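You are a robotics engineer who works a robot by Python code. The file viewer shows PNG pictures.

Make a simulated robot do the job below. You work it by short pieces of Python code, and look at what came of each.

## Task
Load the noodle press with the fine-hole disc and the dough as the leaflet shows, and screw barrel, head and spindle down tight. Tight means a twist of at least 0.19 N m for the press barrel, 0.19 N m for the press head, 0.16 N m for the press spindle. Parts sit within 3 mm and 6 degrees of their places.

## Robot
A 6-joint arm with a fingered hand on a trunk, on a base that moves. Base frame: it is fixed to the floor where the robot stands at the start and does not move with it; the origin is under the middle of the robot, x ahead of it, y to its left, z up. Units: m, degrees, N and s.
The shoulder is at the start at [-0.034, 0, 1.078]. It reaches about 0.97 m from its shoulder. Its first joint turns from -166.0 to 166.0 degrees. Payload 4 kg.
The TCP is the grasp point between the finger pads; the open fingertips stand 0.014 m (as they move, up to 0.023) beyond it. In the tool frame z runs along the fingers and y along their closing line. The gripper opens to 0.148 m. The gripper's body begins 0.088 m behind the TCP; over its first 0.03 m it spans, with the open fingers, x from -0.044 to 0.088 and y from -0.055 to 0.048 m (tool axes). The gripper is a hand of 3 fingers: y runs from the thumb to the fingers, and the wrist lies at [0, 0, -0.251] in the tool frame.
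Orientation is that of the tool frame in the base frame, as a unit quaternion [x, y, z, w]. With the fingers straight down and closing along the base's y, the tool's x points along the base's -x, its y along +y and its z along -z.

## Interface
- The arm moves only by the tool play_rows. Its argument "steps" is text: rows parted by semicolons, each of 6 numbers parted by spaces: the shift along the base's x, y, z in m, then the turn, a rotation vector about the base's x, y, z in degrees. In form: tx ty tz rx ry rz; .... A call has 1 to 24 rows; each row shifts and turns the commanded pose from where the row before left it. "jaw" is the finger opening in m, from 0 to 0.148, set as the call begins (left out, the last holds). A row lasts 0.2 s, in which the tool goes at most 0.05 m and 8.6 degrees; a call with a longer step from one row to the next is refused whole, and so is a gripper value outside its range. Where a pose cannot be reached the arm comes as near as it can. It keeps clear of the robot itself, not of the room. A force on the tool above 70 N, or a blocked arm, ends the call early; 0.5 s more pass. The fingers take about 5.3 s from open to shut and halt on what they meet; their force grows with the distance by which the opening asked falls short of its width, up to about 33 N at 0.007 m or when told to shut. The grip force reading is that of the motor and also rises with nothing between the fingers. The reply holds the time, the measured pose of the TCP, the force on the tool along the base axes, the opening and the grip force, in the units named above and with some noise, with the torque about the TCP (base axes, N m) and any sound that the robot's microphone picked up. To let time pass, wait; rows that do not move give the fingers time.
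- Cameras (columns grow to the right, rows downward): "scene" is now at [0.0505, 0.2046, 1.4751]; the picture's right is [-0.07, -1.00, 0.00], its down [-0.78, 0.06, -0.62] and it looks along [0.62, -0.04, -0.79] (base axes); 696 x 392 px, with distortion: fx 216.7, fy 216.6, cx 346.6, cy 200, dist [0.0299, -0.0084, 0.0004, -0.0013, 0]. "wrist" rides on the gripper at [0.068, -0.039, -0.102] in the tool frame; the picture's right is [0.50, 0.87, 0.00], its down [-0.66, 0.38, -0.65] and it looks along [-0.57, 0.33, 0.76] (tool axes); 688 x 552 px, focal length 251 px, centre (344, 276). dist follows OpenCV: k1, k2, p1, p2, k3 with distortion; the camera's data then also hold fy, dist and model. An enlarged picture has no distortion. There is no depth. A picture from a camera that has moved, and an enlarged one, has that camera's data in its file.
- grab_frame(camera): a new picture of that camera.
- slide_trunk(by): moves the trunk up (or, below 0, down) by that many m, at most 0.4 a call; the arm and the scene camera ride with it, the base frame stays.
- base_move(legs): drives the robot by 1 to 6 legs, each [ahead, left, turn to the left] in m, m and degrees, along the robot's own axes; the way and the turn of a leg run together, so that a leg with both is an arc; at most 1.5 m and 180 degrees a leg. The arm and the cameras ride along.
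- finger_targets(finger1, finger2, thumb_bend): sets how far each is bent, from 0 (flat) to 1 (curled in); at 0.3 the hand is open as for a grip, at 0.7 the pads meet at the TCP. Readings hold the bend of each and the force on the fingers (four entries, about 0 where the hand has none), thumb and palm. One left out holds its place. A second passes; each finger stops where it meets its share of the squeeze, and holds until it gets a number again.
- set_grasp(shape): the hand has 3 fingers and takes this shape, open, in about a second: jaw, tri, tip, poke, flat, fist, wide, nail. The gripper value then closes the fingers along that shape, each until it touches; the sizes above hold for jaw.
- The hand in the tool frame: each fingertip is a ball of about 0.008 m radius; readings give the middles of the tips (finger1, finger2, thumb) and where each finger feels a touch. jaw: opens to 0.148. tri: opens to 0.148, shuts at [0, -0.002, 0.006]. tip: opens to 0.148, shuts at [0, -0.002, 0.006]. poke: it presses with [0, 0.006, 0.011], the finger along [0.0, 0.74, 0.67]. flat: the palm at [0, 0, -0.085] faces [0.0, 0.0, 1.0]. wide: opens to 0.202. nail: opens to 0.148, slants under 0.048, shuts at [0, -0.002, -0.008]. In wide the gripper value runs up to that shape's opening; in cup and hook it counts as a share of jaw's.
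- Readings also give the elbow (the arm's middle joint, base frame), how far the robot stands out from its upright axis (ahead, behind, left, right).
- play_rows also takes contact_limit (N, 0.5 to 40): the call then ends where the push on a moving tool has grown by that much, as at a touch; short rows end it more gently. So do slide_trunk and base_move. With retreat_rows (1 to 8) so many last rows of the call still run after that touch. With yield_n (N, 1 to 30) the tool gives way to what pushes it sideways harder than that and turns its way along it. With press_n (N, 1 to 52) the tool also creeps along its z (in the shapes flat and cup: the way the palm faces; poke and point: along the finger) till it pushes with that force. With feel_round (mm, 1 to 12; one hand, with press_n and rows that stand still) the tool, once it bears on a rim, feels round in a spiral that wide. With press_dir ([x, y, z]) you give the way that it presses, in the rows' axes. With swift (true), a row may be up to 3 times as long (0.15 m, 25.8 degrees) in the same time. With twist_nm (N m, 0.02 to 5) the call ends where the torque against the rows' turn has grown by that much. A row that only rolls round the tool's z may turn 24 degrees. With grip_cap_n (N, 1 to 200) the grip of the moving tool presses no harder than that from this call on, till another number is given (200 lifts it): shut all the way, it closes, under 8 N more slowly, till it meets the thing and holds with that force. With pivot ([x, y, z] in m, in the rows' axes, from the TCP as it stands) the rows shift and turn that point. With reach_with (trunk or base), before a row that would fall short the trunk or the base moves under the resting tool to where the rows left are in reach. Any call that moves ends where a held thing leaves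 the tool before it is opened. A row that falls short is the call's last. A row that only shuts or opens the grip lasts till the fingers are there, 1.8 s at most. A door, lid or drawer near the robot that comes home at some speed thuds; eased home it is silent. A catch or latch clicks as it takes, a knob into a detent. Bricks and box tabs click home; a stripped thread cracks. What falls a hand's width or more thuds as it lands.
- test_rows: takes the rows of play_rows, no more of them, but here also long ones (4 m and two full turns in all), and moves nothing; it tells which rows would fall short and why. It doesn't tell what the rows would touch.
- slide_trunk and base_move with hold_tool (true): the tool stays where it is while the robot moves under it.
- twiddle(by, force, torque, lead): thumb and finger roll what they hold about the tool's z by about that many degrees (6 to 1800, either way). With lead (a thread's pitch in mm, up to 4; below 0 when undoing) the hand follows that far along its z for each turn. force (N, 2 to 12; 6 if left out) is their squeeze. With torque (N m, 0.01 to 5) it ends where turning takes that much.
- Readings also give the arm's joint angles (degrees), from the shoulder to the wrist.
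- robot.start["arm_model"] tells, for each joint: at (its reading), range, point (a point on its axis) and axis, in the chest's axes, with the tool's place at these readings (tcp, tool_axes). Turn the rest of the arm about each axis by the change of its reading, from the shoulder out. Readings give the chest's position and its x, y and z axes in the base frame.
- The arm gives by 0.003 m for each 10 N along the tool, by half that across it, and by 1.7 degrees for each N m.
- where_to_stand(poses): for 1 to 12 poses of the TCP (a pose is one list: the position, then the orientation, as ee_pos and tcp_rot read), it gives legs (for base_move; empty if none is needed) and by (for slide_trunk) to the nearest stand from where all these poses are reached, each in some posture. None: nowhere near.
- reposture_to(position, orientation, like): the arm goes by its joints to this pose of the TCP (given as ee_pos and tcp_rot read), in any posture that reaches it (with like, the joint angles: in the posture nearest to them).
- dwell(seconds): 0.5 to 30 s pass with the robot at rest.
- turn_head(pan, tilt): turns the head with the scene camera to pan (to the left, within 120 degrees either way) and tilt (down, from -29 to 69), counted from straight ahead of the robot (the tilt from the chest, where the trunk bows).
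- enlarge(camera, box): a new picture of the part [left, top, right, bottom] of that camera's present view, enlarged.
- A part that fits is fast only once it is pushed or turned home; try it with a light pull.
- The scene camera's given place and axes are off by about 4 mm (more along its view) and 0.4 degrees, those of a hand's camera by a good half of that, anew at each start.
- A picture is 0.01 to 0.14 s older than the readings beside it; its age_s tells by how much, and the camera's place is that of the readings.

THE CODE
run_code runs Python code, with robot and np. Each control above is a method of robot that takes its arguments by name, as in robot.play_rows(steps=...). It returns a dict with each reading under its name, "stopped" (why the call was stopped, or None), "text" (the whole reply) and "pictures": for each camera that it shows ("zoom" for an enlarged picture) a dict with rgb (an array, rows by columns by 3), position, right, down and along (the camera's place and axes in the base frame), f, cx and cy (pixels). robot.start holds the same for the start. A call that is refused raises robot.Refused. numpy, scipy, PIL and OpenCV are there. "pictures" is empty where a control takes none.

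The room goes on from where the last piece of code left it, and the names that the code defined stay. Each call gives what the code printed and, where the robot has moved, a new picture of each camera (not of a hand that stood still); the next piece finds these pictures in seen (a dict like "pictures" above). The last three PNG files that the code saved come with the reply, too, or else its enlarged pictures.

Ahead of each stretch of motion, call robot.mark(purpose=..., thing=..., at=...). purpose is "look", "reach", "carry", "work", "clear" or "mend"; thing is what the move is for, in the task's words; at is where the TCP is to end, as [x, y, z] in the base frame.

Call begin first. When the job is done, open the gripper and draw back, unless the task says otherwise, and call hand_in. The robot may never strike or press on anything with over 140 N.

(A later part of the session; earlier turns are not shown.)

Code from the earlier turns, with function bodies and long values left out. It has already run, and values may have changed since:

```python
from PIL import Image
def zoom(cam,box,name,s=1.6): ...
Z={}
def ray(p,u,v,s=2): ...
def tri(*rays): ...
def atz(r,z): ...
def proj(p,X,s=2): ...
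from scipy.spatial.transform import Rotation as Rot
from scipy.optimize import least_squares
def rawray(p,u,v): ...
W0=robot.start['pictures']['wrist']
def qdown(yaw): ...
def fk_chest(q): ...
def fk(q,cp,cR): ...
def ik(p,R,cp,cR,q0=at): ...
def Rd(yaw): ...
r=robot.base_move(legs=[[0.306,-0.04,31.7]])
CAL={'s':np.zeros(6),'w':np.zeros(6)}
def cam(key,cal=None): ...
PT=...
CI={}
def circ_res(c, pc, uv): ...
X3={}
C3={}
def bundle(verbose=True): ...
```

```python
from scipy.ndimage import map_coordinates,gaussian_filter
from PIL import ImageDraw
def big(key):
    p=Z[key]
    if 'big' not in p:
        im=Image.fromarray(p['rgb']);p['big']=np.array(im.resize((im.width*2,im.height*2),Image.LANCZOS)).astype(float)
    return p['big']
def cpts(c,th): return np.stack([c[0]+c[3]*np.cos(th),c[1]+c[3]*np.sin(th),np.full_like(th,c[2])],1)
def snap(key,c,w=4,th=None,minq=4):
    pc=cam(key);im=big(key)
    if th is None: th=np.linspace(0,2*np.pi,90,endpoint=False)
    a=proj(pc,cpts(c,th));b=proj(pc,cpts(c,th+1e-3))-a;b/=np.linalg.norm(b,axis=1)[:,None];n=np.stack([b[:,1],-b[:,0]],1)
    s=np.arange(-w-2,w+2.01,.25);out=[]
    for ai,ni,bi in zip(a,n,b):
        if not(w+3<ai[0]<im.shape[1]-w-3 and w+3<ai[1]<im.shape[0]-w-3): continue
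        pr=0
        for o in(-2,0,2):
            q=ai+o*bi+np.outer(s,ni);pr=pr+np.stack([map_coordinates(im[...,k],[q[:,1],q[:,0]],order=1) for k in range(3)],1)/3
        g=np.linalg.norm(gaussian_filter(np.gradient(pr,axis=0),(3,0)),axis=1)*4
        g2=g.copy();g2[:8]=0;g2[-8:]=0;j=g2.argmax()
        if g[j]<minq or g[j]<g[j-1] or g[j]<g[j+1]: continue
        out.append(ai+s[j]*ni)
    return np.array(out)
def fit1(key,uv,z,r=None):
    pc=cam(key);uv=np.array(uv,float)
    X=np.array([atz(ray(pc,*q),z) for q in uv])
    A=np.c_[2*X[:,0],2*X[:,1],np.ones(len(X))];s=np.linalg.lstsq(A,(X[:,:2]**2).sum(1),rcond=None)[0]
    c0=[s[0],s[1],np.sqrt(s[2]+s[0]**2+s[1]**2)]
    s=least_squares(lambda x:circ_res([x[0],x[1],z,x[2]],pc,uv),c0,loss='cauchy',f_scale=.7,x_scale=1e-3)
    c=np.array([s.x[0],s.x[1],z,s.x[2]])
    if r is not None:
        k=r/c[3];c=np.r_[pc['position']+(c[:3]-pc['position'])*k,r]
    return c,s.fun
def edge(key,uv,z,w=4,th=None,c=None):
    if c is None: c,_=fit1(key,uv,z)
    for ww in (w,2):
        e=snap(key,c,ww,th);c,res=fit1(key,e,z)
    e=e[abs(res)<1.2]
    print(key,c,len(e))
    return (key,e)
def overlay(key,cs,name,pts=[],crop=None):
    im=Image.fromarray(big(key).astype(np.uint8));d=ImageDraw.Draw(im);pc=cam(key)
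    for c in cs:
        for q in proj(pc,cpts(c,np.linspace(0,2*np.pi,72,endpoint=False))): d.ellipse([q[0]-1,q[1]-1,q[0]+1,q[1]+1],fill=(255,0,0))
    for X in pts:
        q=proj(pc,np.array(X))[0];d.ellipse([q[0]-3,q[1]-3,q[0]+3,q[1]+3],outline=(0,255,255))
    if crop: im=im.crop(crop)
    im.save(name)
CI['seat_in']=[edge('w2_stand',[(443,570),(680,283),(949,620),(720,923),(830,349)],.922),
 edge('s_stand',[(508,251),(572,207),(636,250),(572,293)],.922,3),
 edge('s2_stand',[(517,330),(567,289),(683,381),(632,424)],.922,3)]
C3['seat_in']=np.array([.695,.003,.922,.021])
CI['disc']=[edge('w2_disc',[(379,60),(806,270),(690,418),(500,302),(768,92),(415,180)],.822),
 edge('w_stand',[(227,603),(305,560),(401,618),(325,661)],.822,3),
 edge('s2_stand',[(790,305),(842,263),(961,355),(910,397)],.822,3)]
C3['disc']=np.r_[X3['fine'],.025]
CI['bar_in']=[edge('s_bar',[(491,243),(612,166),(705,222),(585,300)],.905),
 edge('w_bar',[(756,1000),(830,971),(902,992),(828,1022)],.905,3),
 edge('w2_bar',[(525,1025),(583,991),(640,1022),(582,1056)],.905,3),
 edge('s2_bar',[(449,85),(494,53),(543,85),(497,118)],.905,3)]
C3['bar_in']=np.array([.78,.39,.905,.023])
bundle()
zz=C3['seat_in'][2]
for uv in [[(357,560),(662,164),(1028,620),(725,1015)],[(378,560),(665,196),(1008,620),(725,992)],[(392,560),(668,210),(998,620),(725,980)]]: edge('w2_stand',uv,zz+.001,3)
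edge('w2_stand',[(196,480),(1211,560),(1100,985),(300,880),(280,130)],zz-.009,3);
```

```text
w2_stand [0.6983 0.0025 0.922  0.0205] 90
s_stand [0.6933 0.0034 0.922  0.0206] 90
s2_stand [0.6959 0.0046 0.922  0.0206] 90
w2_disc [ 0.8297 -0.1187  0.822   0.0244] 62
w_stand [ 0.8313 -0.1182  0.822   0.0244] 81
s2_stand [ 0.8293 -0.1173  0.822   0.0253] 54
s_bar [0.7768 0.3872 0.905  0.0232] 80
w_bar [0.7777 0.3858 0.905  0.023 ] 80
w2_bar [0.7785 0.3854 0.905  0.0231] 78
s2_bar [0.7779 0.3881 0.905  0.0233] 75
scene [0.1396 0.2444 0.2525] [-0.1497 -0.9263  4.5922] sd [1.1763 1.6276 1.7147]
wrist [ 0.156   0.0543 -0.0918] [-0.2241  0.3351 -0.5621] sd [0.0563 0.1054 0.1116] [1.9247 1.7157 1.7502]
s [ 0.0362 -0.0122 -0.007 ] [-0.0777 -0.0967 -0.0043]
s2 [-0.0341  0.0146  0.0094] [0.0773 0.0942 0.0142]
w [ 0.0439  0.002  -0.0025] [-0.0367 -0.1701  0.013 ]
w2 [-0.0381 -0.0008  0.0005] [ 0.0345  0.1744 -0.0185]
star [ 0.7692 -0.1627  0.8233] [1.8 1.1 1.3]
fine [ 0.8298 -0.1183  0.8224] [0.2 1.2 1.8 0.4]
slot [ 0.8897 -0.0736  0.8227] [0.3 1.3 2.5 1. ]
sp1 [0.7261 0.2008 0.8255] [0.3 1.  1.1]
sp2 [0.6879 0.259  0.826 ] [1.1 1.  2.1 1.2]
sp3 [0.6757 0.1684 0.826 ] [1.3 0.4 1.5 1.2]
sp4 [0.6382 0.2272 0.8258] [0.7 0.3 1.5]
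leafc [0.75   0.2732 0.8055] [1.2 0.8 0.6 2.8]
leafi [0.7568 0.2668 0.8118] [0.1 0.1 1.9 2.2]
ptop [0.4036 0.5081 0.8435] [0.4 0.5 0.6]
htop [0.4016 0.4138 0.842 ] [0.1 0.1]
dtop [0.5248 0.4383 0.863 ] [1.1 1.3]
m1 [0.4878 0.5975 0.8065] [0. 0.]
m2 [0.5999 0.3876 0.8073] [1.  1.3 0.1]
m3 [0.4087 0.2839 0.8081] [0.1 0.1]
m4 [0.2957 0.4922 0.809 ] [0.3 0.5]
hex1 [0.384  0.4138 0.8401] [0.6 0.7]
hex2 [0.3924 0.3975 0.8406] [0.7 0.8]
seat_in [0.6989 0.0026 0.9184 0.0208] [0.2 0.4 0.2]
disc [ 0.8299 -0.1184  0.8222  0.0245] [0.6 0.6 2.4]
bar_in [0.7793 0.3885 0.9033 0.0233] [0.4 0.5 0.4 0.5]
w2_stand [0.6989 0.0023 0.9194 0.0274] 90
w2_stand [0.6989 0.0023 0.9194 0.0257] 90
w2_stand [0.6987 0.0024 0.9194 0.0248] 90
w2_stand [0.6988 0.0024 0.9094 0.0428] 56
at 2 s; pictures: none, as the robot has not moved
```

```python
CI['disc']=CI['disc'][:2]
last=r
def short(r):
    print('t',r['time'],'stop',r['stopped'],'pos',r['ee_pos'],'yaw/tilt',np.round(yaw_of(r),2),tilt_of(r),'F',r['ft_force'],'T',r['wrist_torque'],'w',r['width'],'ff',r['finger_force'],'q7',r['joint angles'][6])
def Rof(r): return Rot.from_quat(r['tcp_rot']).as_matrix()
def yaw_of(r):
    R=Rof(r);return np.degrees(np.arctan2(-R[1,0],-R[0,0]))
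def tilt_of(r): return np.round(np.degrees(Rof(r)[:2,2]),2)
def play(rows,full=False,**kw):
    global last
    last=robot.play_rows(steps='; '.join(' '.join('%.5f'%v for v in row) for row in rows),**kw)
    if full: print(last['text'])
    else: short(last)
    return last
def bez(P,s):
    P=np.array(P,float)
    while len(P)>1: P=P[:-1]*(1-s)+P[1:]*s
    return P[0]
def path(ctrl,dyaw=0,vmax=.042,n=None,start=None,level=False,yawspan=(0,1)):
    p0=np.array(last['ee_pos']) if start is None else np.array(start)
    C=np.array([bez([p0]+list(ctrl),s) for s in np.linspace(0,1,400)])
    L=np.r_[0,np.cumsum(np.linalg.norm(np.diff(C,axis=0),axis=1))]+np.arange(400)*1e-12
    for m in ([n] if n else range(2,25)):
        w=np.minimum(1,np.minimum(np.arange(m)+1,m-np.arange(m))/3);s=np.r_[0,np.cumsum(w)]/w.sum()
        Q=np.stack([np.interp(s*L[-1],L,C[:,k]) for k in range(3)],1)
        y=dyaw*np.clip((s-yawspan[0])/(yawspan[1]-yawspan[0]),0,1)
        rows=np.c_[np.diff(Q,axis=0),np.zeros((m,2)),np.diff(y)]
        if np.linalg.norm(rows[:,:3],axis=1).max()<=vmax and abs(rows[:,5]).max()<=8.3: break
    return rows
D=C3['disc'][:3]
tgt=np.array([D[0],D[1],0.868])
rows=path([[0.80,-0.075,1.05],[D[0],D[1],0.98],tgt],dyaw=36.5-yaw_of(last),vmax=.033)
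print(np.cumsum(rows,0)[:,:3]+last['ee_pos'])
robot.mark(purpose="reach",thing="fine-hole disc",at=[D[0],D[1],0.828])
play(rows,jaw=0.064,full=True);
```

```text
[[ 0.709   0.0677  1.089 ]
 [ 0.7203  0.0501  1.0836]
 [ 0.737   0.024   1.0743]
 [ 0.7534 -0.0015  1.0633]
 [ 0.7694 -0.0263  1.0499]
 [ 0.7846 -0.0497  1.0337]
 [ 0.7985 -0.0711  1.0139]
 [ 0.8105 -0.0893  0.9901]
 [ 0.8197 -0.1032  0.9624]
 [ 0.8258 -0.1123  0.9321]
 [ 0.829  -0.117   0.9003]
 [ 0.8298 -0.1182  0.8788]
 [ 0.8299 -0.1184  0.868 ]]
time: 5.5
ee_pos: [0.8282, -0.1184, 0.8689]
tcp_rot: [-0.312, 0.95, 0.001, -0.002]
ft_force: [-0.3, -0.8, 0.4]
wrist_torque: [-0.02, 0.02, 0.02]
width: 0.064
finger_force: 0.1
shape: jaw
bend: [0.53, 0.53, 0.52]
finger forces: [0.0, 0.0, 0.0, 0.1, 0.0, 0.0]
fingertips: [[0.0346, 0.0194, 0.0058], [-0.0342, 0.0202, 0.006], [-0.0004, -0.0397, 0.0059]]
joint angles: [47.0, 38.1, 0.0, 86.3, 9.1, 49.5, -147.3]
elbow: [0.561, -0.0206, 1.3163]
joints allow a turn about the tool's z of: [320.0, -20.0]
trunk travel left (down, up): [-0.23, 0.087]
robot x, y, heading: [0.3009, 0.0435, 31.5]
stands out: [0.431, 0.301, 0.34, 0.492]
chest position: [0.2476, 0.0106, 1.0825]
chest axes: [[0.8393, 0.5177, -0.1661], [-0.525, 0.8511, -0.0001], [0.1413, 0.0872, 0.9861]]
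head pan, tilt: [-4.1, 51.8]
at 5 s; pictures: scene, wrist
```

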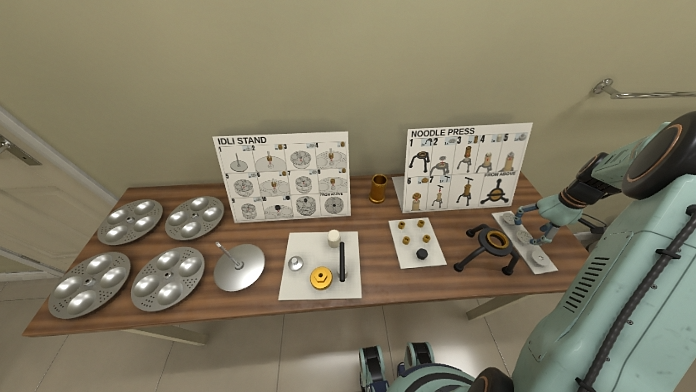

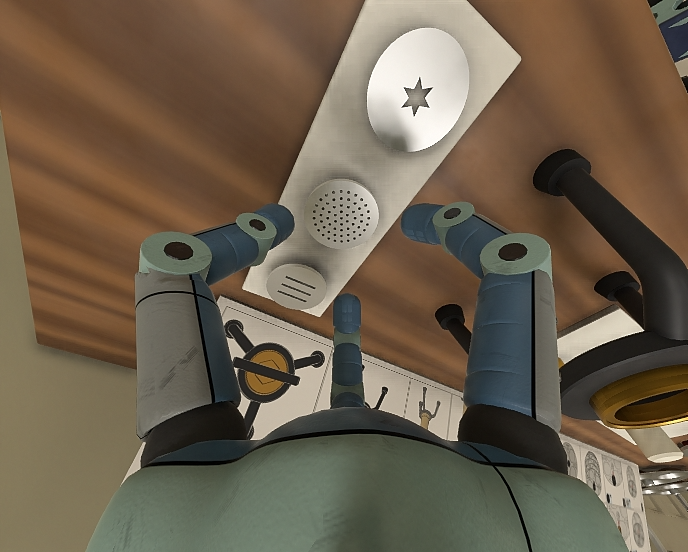

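```python
RD={'w3':last}
Z['w3_disc']=zoom('wrist',[255,170,440,325],'z1.png',2)
Z['w3_star']=zoom('wrist',[340,15,530,165],'z2.png',2)
Z['s3_hand']=zoom('scene',[495,195,585,255],'z3.png',2)
overlay('w3_disc',[C3['disc']],'z1.png',pts=[X3['fine'],X3['slot']]+[last['ee_pos']+Rof(last)@np.array(t) for t in last['fingertips']])
overlay('s3_hand',[C3['disc']],'z3.png',pts=[X3['fine'],X3['slot']]+[last['ee_pos']+Rof(last)@np.array(t) for t in last['fingertips']])
def tcp_of(key):
    p=Z[key];M=np.stack([p['right'],p['down'],p['along']],1)
    R=M@MT.T
    return p['position']-R@CT,R
p=Z['w3_disc'];R=Rof(last);print(R.T@(p['position']-last['ee_pos']),R.T@np.stack([p['right'],p['down'],p['along']],1))
p=Z['w2_disc'];R=Rof(r);print(R.T@(p['position']-r['ee_pos']),R.T@np.stack([p['right'],p['down'],p['along']],1))
p=W0;R=Rof(robot.start);print(R.T@(p['position']-robot.start['ee_pos']),R.T@np.stack([p['right'],p['down'],p['along']],1))
```

```text
[ 0.0675 -0.0391 -0.1025] [[ 0.5015 -0.6547 -0.5656]
 [ 0.8651  0.3805  0.3267]
 [ 0.0013 -0.6532  0.7572]]
[ 0.0689 -0.0401 -0.1033] [[ 0.4997 -0.6564 -0.5653]
 [ 0.8663  0.3766  0.3284]
 [-0.0027 -0.6538  0.7567]]
[ 0.0677 -0.0395 -0.1038] [[ 0.4995 -0.6563 -0.5655]
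 [ 0.8663  0.378   0.3266]
 [-0.0006 -0.653   0.7573]]
at 5 s; pictures: z2.png, z1.png, z3.png
```

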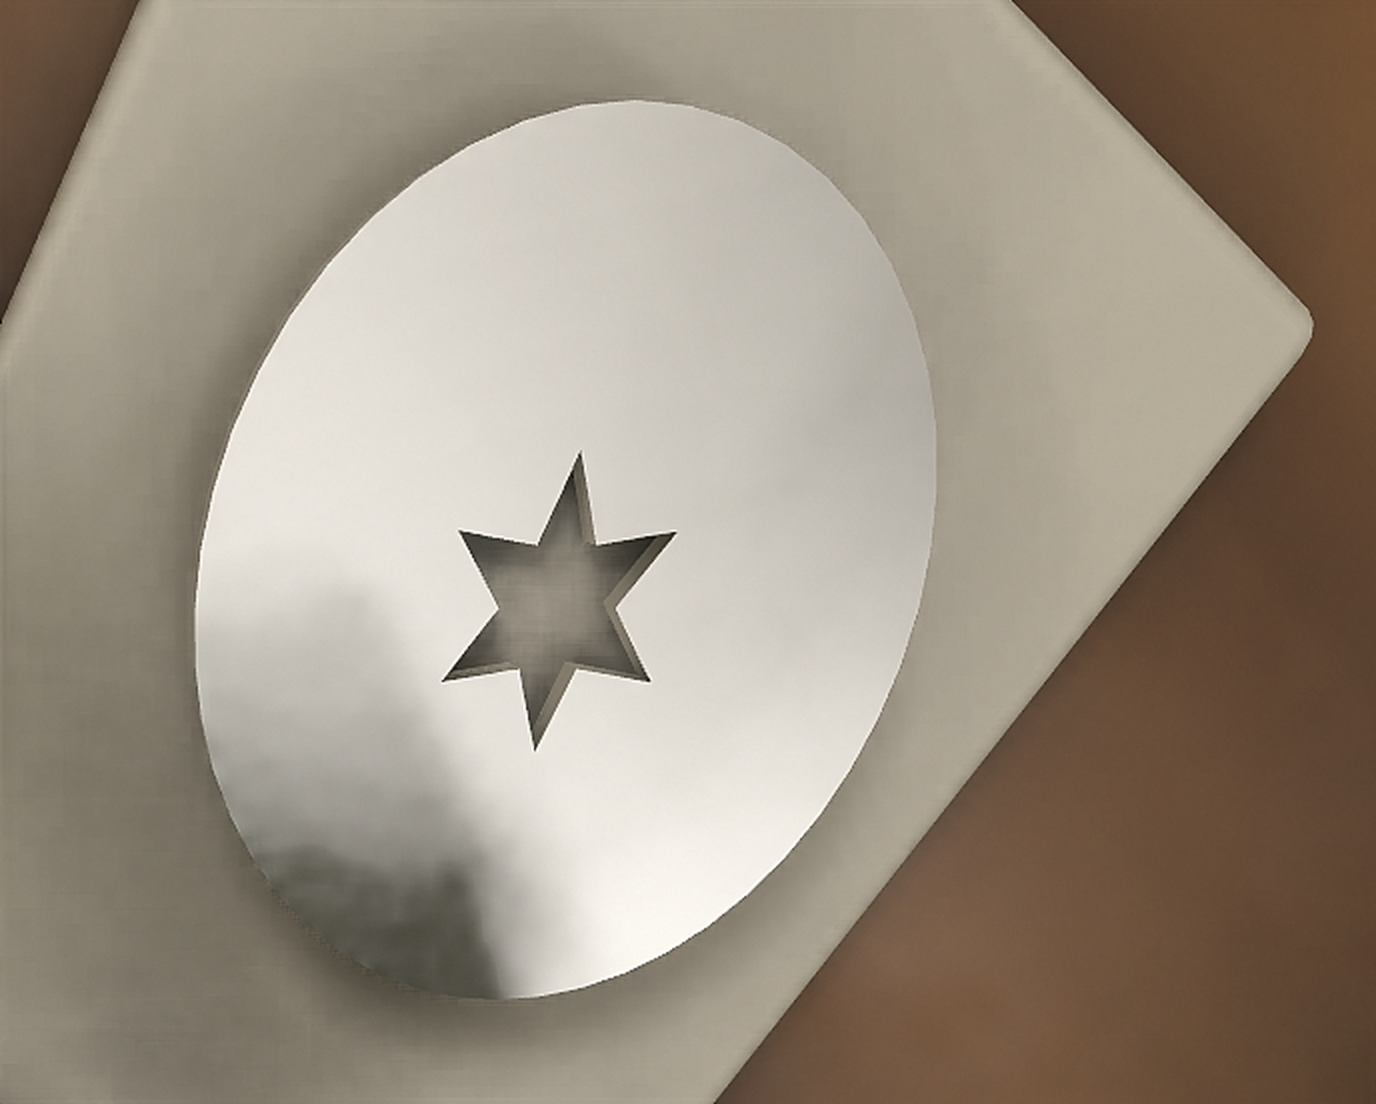

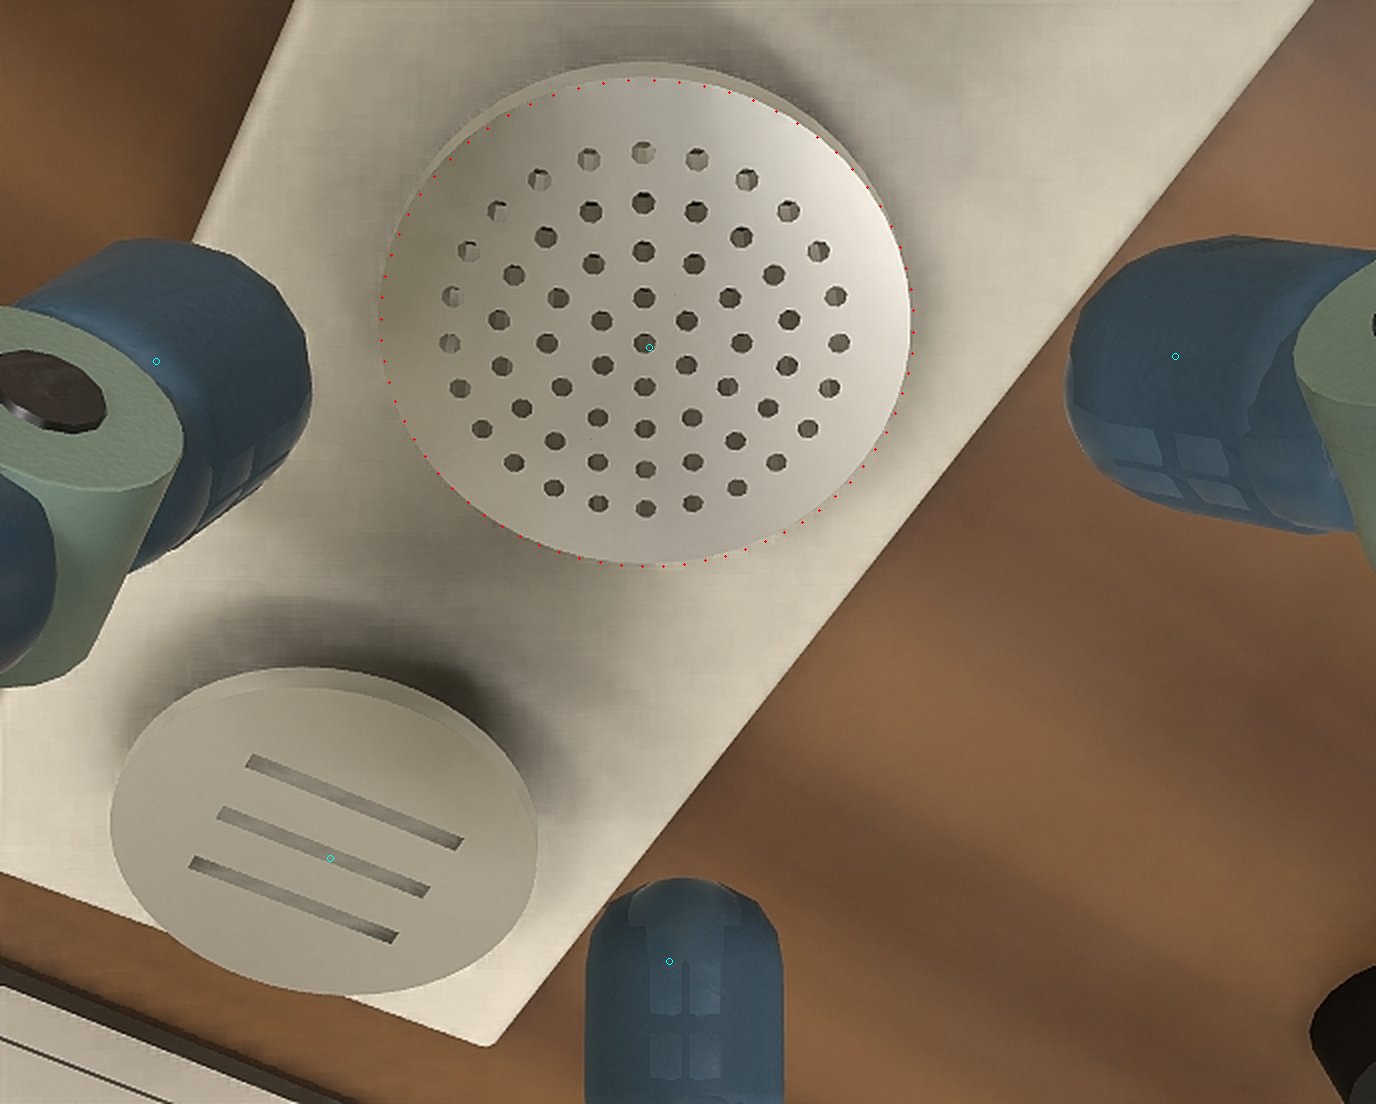

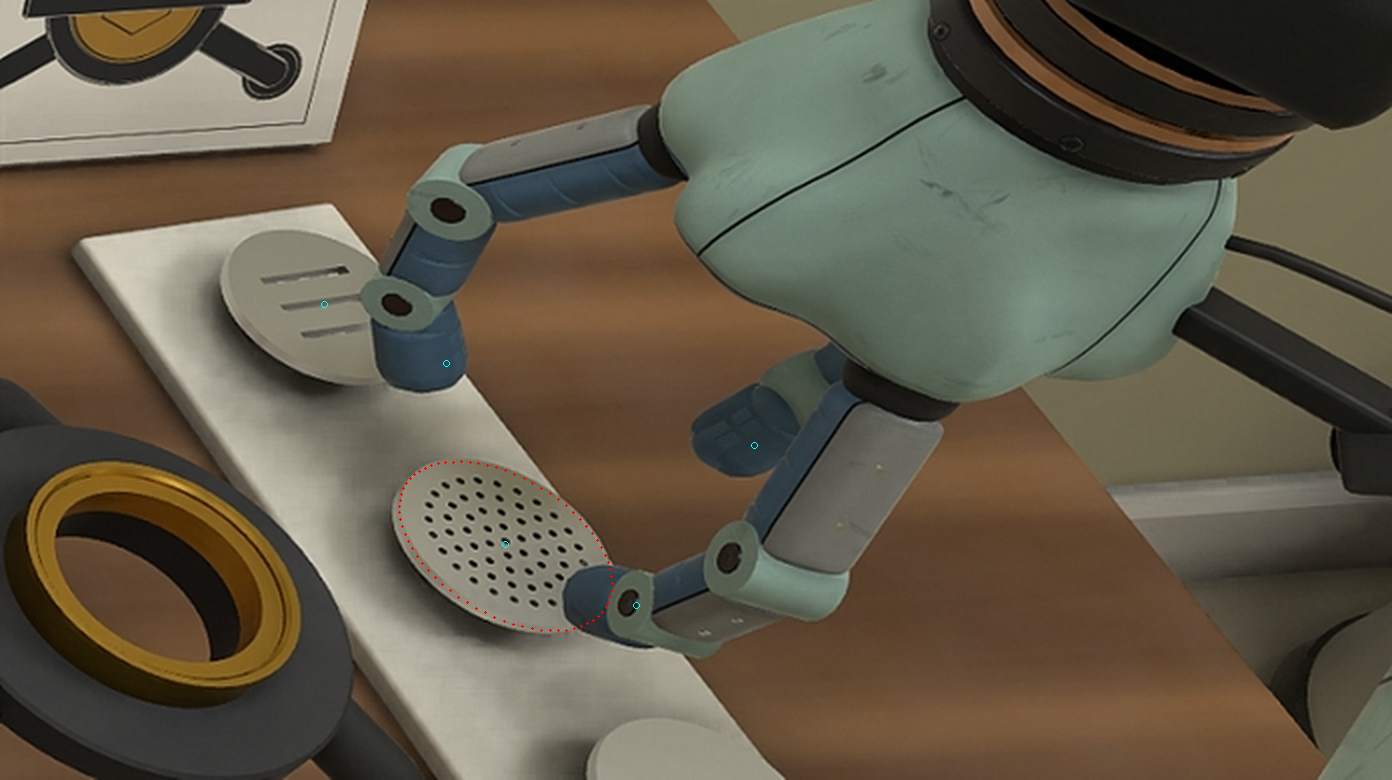

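```python
Z['w3_hand']=zoom('wrist',[130,150,560,420],'z1.png',2)
Z['s3_tip']=zoom('scene',[508,212,552,248],'z2.png',2)
print(Z['s3_tip']['f'],Z['s3_hand']['f'],Z['s3_tip']['position'],Z['s3_tip']['along'])
PT['fine'].append(('w3_disc',644.5,343));PT['star'].append(('w3_star',557,608));PT['slot'].append(('w3_disc',324,858))
PT['fine'].append(('s3_hand',504,541))
CI['disc'].append(edge('w3_disc',None,.8222,6,c=C3['disc']))
bundle()
```

```text
2366.2 1421.1 [0.2367 0.2448 1.4751] [ 0.5488  0.2863 -0.7854]
w3_disc [ 0.8301 -0.1189  0.8222  0.0244] 87
scene [0.2376 0.2853 0.2592] [0.0535 0.5482 4.1742] sd [0.9974 1.5774 1.6861]
wrist [ 0.1651 -0.025  -0.1235] [-0.8594  0.0821 -1.038 ] sd [0.0497 0.0765 0.0616] [1.0661 1.5196 1.6389]
s [ 0.0372 -0.0203 -0.0041] [-0.0975 -0.0799  0.0176]
s2 [-0.0171  0.0025 -0.0009] [0.0586 0.0407 0.0285]
s3 [-0.0133  0.0203  0.0074] [ 0.0371  0.0394 -0.037 ]
w [ 0.0315  0.0028 -0.0167] [-0.0348 -0.1626 -0.0197]
w2 [-0.0303 -0.0083  0.012 ] [ 0.0095  0.1427 -0.0501]
w3 [0.0026 0.0048 0.0017] [0.0169 0.017  0.06  ]
star [ 0.7706 -0.1642  0.8225] [1.2 0.7 1.1 0.1]
fine [ 0.8306 -0.1197  0.8223] [0.7 1.1 0.4 0.7 0.1 0.5]
slot [ 0.8908 -0.0749  0.8228] [0.5 1.3 0.8 1.6 1.6]
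sp1 [0.7271 0.2001 0.8249] [0.5 1.2 1.2]
sp2 [0.6889 0.2585 0.8252] [1.3 1.  2.1 1.3]
sp3 [0.6766 0.1676 0.8253] [0.9 0.5 1.5 1. ]
sp4 [0.6391 0.2265 0.8251] [0.5 0.4 1.3]
leafc [0.7511 0.2726 0.8048] [1.3 0.8 0.7 2.7]
leafi [0.7579 0.2662 0.8111] [0.1 0.3 2.  2.3]
ptop [0.4041 0.5082 0.8422] [0.6 0.7 0.7]
htop [0.4021 0.4137 0.8405] [0.2 0.2]
dtop [0.5256 0.4382 0.8617] [1.  1.3]
m1 [0.4887 0.5979 0.8048] [0.1 0.2]
m2 [0.6007 0.3873 0.8063] [1.  1.3 0.2]
m3 [0.4092 0.2835 0.8066] [0.1 0.1]
m4 [0.2961 0.4922 0.8075] [0.4 0.7]
hex1 [0.3845 0.4137 0.8386] [0.7 0.8]
hex2 [0.3929 0.3973 0.8391] [0.6 0.7]
seat_in [0.6997 0.0015 0.9178 0.0209] [0.2 0.3 0.2]
disc [ 0.8307 -0.1197  0.8224  0.0244] [0.3 0.4 0.4]
bar_in [0.7805 0.3882 0.9026 0.0233] [0.4 0.5 0.4 0.5]
at 5 s; pictures: z1.png, z2.png
```

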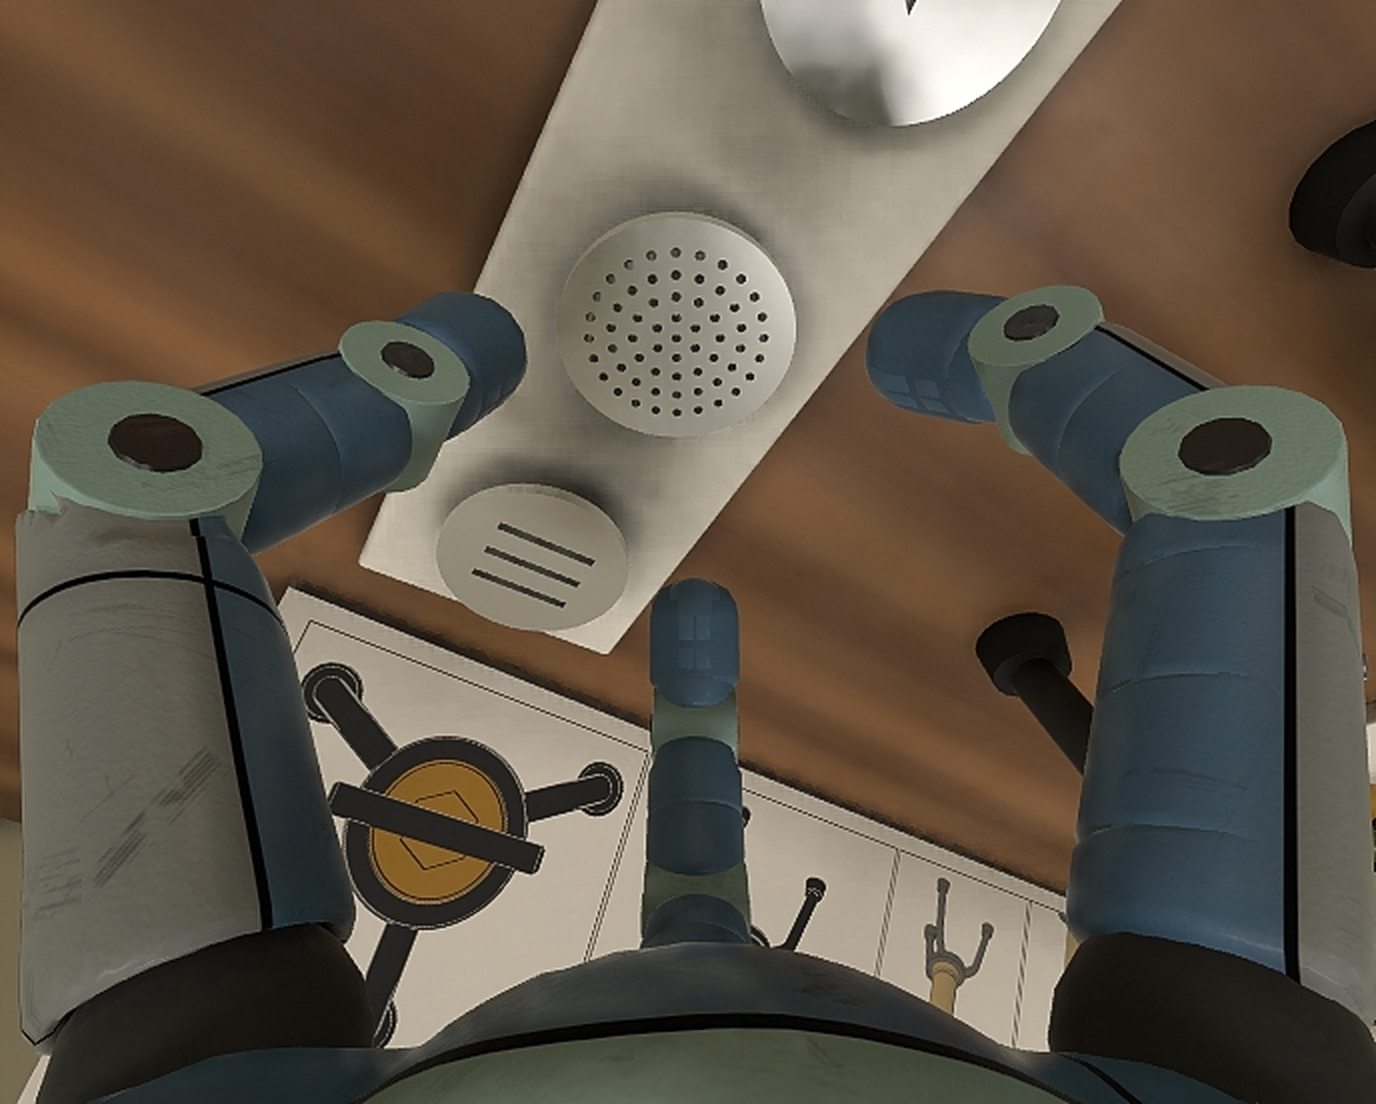

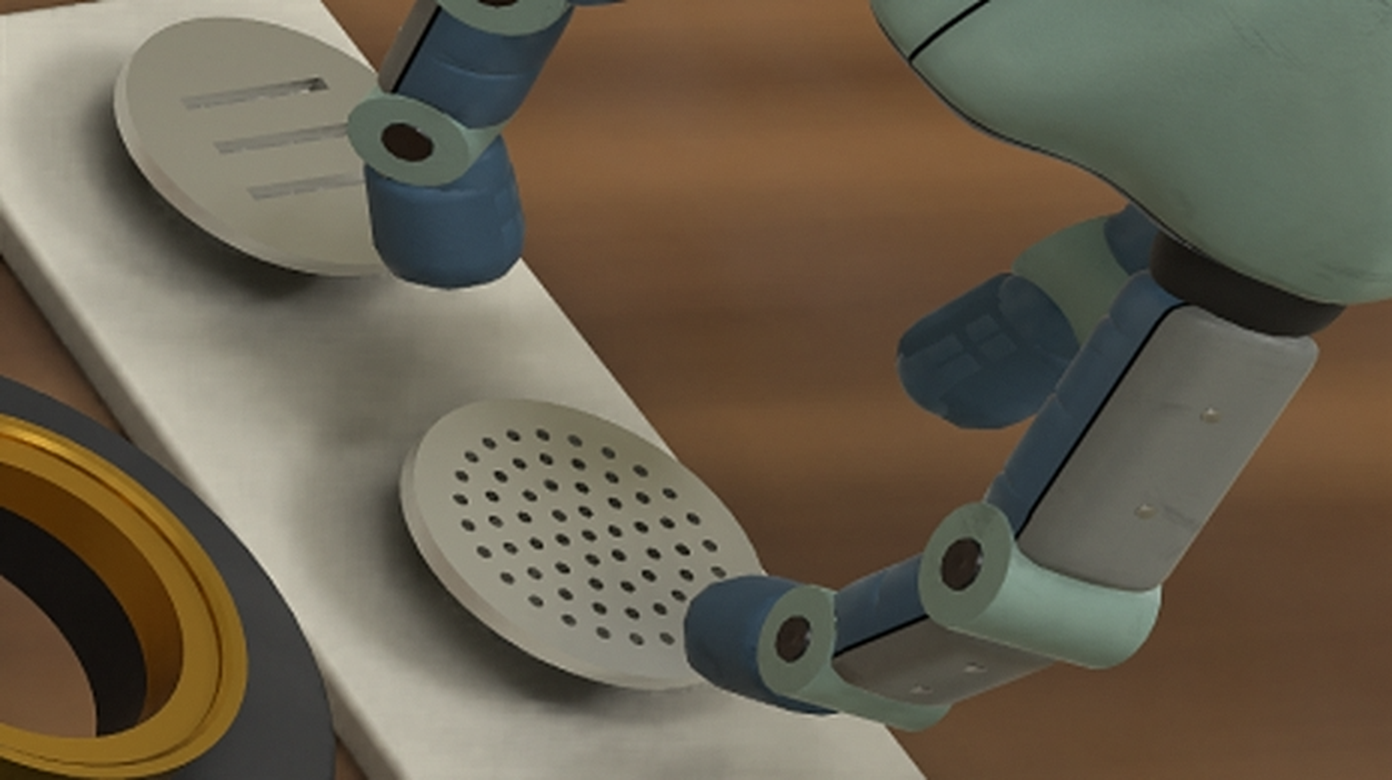

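```python
MT=np.array([[0.5,-0.6559,-0.5656],[0.8660,0.3787,0.3266],[0,-0.6531,0.7573]]);U,_,Vt=np.linalg.svd(MT);MT=U@Vt
CT=np.array([0.068,-0.0393,-0.1025])
p0,R0=tcp_of('w3_hand');print(p0,R0)
def cap(fi,rho,z,w):
    a=np.radians({1:30,2:150,3:270}[fi]);return np.array([rho*np.cos(a)-w*np.sin(a),rho*np.sin(a)+w*np.cos(a),z])
obs=[('w3_hand',1,0,-1,1226,447),('s3_tip',1,0,1,962,564),('s3_hand',2,0,-1,448,210),('w3_hand',1,1,-1,1031,323),('s3_tip',1,1,1,793,638),('s3_tip',2,1,-1,407,142)]
def f(x):
    return np.concatenate([proj(cam(k),p0+np.r_[x[6:8],0]+R0@cap(fi,x[3*j],x[3*j+1],s*x[3*j+2]))[0]-[u,v] for k,fi,j,s,u,v in obs])
s=least_squares(f,[.06,-.04,.01,.05,-.01,.01,0,0],x_scale=1e-3);print(s.x*1e3,s.fun)
for a,b in [((462,355),(970,360)),((930,355),(752,636)),((695,622),(447,220))]:
    X,e=tri(ray(cam('w3_hand'),*a),ray(cam('s3_tip'),*b));print(R0.T@(X-p0),e)
# disc thickness
e=[(560,78),(645,62),(740,79)]
for t in (.003,.004,.005): print(t,circ_res(C3['disc']-[0,0,t,0],cam('w3_disc'),np.array(e,float)))
```

```text
[ 0.8285 -0.118   0.8689] [[-0.8043 -0.5943 -0.0032]
 [-0.5943  0.8042  0.0002]
 [ 0.0024  0.0021 -1.    ]]
[ 60.8909 -42.7001   9.3709  53.5958  -9.62     8.7084   0.2245   2.0772] [ 0.1005  0.0532 -0.2027  0.2109  0.437   0.0716 -0.1745 -0.03   -0.4562  0.3494  0.4325 -0.5922]
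[-0.0027 -0.0399  0.0078] [np.float64(0.0005408335649903959), np.float64(0.0005408335649903331)]
[0.0334 0.0231 0.0083] [np.float64(0.0006146648631551867), np.float64(0.0006146648631554115)]
[-0.0373  0.0221  0.0076] [np.float64(0.0009123305365405565), np.float64(0.0009123305365403903)]
0.003 [ 1.5008 -2.1221 -2.1147]
0.004 [5.3983 2.0743 1.745 ]
0.005 [9.2444 6.2289 5.5524]
at 5 s; pictures: none, as the robot has not moved
```

```python
HX=s.x[:6].copy()
def bundle(verbose=True,only=None):
    global HX,CS
    pn=list(PT);cn=list(CI)
    for n in pn:
        if n not in X3: X3[n]=tri(*[ray(cam(k),u,v) for k,u,v in PT[n]])[0]
    keys=sorted({o[0] for n in pn for o in PT[n]}|{o[0] for n in cn for o in CI[n]}|{o[0] for o in obs})
    poses=sorted({k.split('_')[0] for k in keys})
    x0=np.r_[CAL['s'],CAL['w'],np.zeros(6*len(poses)),np.concatenate([X3[n] for n in pn]+[C3[n] for n in cn]),HX]
    p0,R0=tcp_of('w3_hand')
    def f(x,rep=False):
        res=[x[:3]/np.radians(.3),x[3:6]/.004,x[6:9]/np.radians(.2),x[9:12]/.002]
        i=12;cs={}
        for ps in poses:
            e=x[i:i+6];i+=6;res+=[e[:3]/np.radians(.03),e[3:]/.0002]
            for k in keys:
                if k.split('_')[0]==ps: cs[k]=cam(k,{'s':x[:6]+e,'w':x[6:12]+e})
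            if rep and (only is None or ps in only): print(ps,np.degrees(e[:3]),e[3:]*1000)
        for n in pn:
            X=x[i:i+3];i+=3
            rr=[(proj(cs[k],X)[0]-[u,v]) for k,u,v in PT[n]]
            res+=[a/1.2 for a in rr]
            if rep and (only is None or n in only): print(n,X,np.round([np.linalg.norm(a) for a in rr],1))
        for n in cn:
            c=x[i:i+4];i+=4
            rr=[circ_res(c,cs[k],uv) for k,uv in CI[n]]
            res+=[a/1.0*np.sqrt(8/len(a)) for a in rr]
            if rep and (only is None or n in only): print(n,np.round(c*1e3,2),np.round([np.sqrt(np.mean(a**2)) for a in rr],1))
        h=x[-6:]
        rr=[proj(cs[k],p0+R0@cap(fi,h[3*j],h[3*j+1],s*h[3*j+2]))[0]-[u,v] for k,fi,j,s,u,v in obs]
        if rep: print('hand',h*1e3,np.round([np.linalg.norm(a) for a in rr],1))
        return np.concatenate(res+[a/1.5 for a in rr])
    s=least_squares(f,x0,x_scale=1e-3,loss='soft_l1',f_scale=2,max_nfev=15)
    x=s.x;CAL['s']=x[:6];CAL['w']=x[6:12];i=12+6*len(poses);HX=x[-6:]
    for n in pn: X3[n]=x[i:i+3];i+=3
    for n in cn: C3[n]=x[i:i+4];i+=4
    sd=np.sqrt(np.diag(np.linalg.inv(s.jac.T@s.jac)))
    print('scene',np.degrees(x[:3]),x[3:6]*1e3,'sd',sd[3:6]*1e3);print('wrist',np.degrees(x[6:9]),x[9:12]*1e3,'tool',MT@x[9:12]*1e3,'sd',np.degrees(sd[6:9]),sd[9:12]*1e3)
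    if verbose: f(x,True)
bundle(only=['disc','seat_in','bar_in','fine'])
def balls(key,name,p0,R0,tips):
    im=Image.fromarray(big(key).astype(np.uint8));d=ImageDraw.Draw(im);pc=cam(key)
    for t in tips:
        X=p0+R0@np.array(t);v=X-pc['position'];v/=np.linalg.norm(v);a=np.cross(v,[0,0,1]);a/=np.linalg.norm(a);b=np.cross(v,a)
        for th in np.linspace(0,2*np.pi,40):
            q=proj(pc,X+.008*(a*np.cos(th)+b*np.sin(th)))[0];d.ellipse([q[0]-1,q[1]-1,q[0]+1,q[1]+1],fill=(255,0,0))
    im.save(name)
balls('w3_disc','z1.png',p0,R0,last['fingertips']);balls('s3_tip','z2.png',p0,R0,last['fingertips'])
```

```text
scene [0.2603 0.3253 0.3019] [0.6332 0.9776 3.191 ] sd [0.8271 1.535  1.6887]
wrist [ 0.1352 -0.0903 -0.0983] [-1.4179 -1.1713 -2.1982] tool [ 1.3024 -2.3893 -0.8997] sd [0.0453 0.0496 0.0502] [0.365  1.345  1.5467]
fine [ 0.8306 -0.1215  0.8223] [0.6 1.  0.5 0.6 0.2 0.4]
seat_in [699.6   -0.1  917.7   20.88] [0.2 0.3 0.2]
disc [ 830.67 -121.55  822.36   24.43] [0.3 0.4 0.4]
bar_in [780.98 387.05 902.49  23.35] [0.4 0.5 0.4 0.5]
hand [ 60.7662 -42.5888   9.0477  53.444   -9.4547   8.3648] [0.1 0.1 0.3 0.2 0.2 0.4]
at 5 s; pictures: z1.png, z2.png
```

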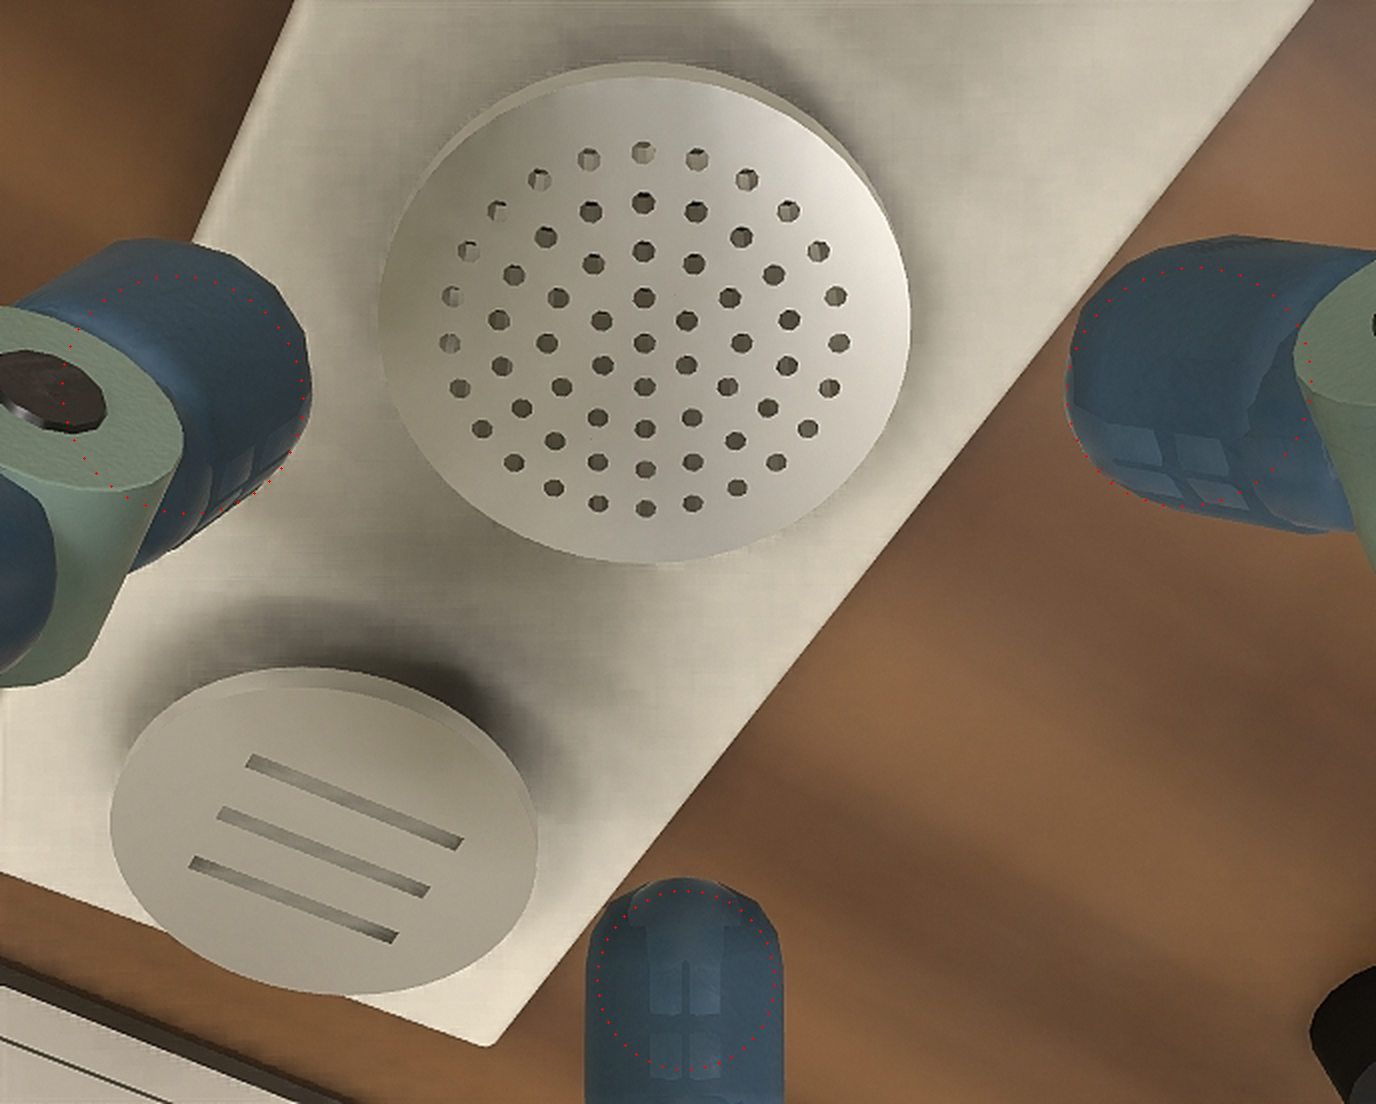

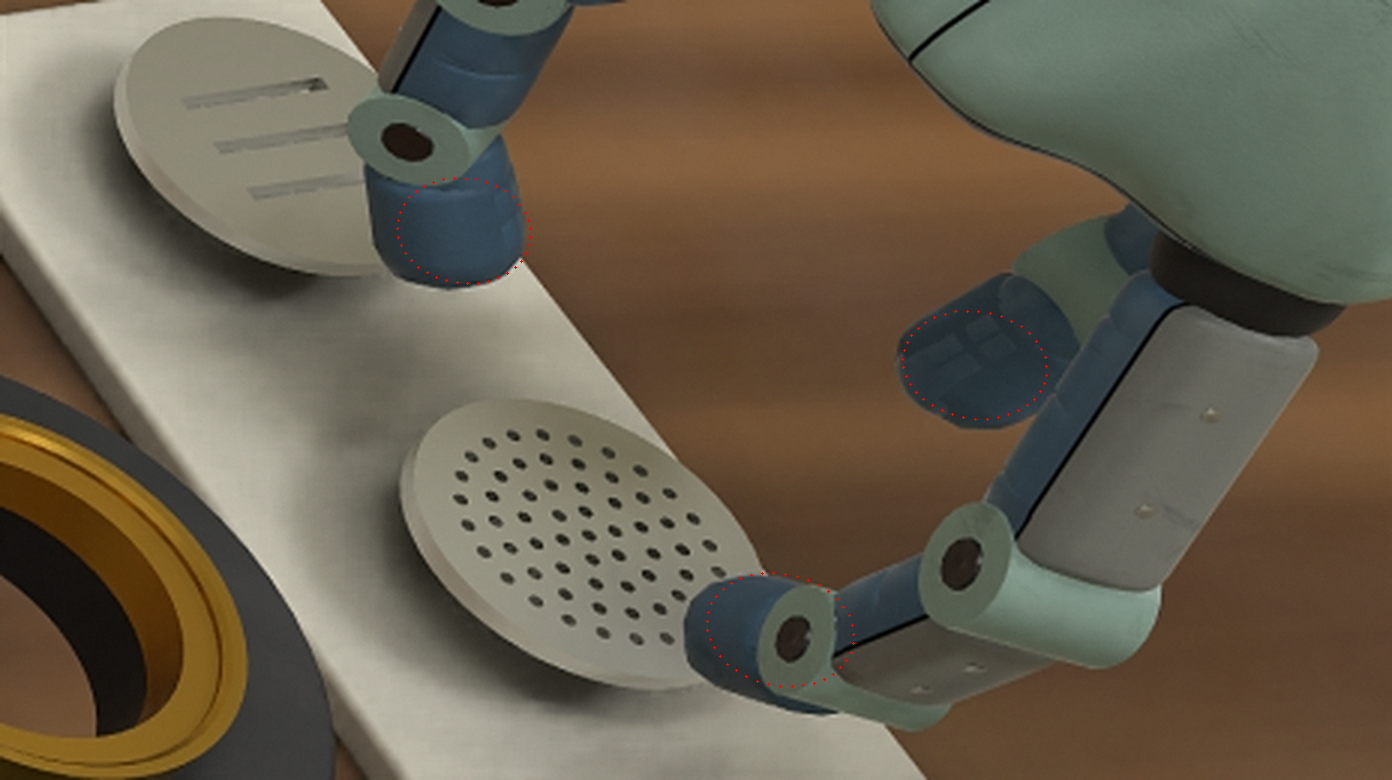

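```python
def cur():
    Z['w_tmp']=robot.grab_frame(camera='wrist')['pictures']['wrist']
    p,R=tcp_of('w_tmp');return p,R
def show():
    p,R=cur();print('tcp',np.round(p*1e3,2),'yaw %.2f'%np.degrees(np.arctan2(-R[1,0],-R[0,0])),'tilt',np.round(np.degrees(R[:2,2]),2));return p,R
def cyaw():
    R=cur()[1];return np.degrees(np.arctan2(-R[1,0],-R[0,0]))
D=C3['disc'][:3]
p,R=show()
tgt=np.array([D[0],D[1],0.829])
robot.mark(purpose="reach",thing="fine-hole disc",at=list(tgt))
play(path([[D[0],D[1],.85],tgt],start=p,vmax=.012))
p,R=show()
Z['w4_disc']=zoom('wrist',[255,170,440,345],'z1.png',2)
Z['s4_tip']=zoom('scene',[503,218,547,254],'z2.png',2)
overlay('w4_disc',[C3['disc']],'z1.png',pts=[p+R@[0,0,.0066]])
```

```text
tcp [ 828.51 -117.96  868.91] yaw 36.46 tilt [-0.18  0.01]
t 7.2 stop None pos [0.8317, -0.1209, 0.8271] yaw/tilt 36.36 [-0.25  0.04] F [0.8, -1.3, -0.4] T [0.01, 0.0, 0.0] w 0.064 ff 0.1 q7 -147.9
tcp [ 829.76 -121.63  829.08] yaw 36.51 tilt [-0.12  0.12]
at 7 s; pictures: scene, wrist, z2.png, z1.png
```

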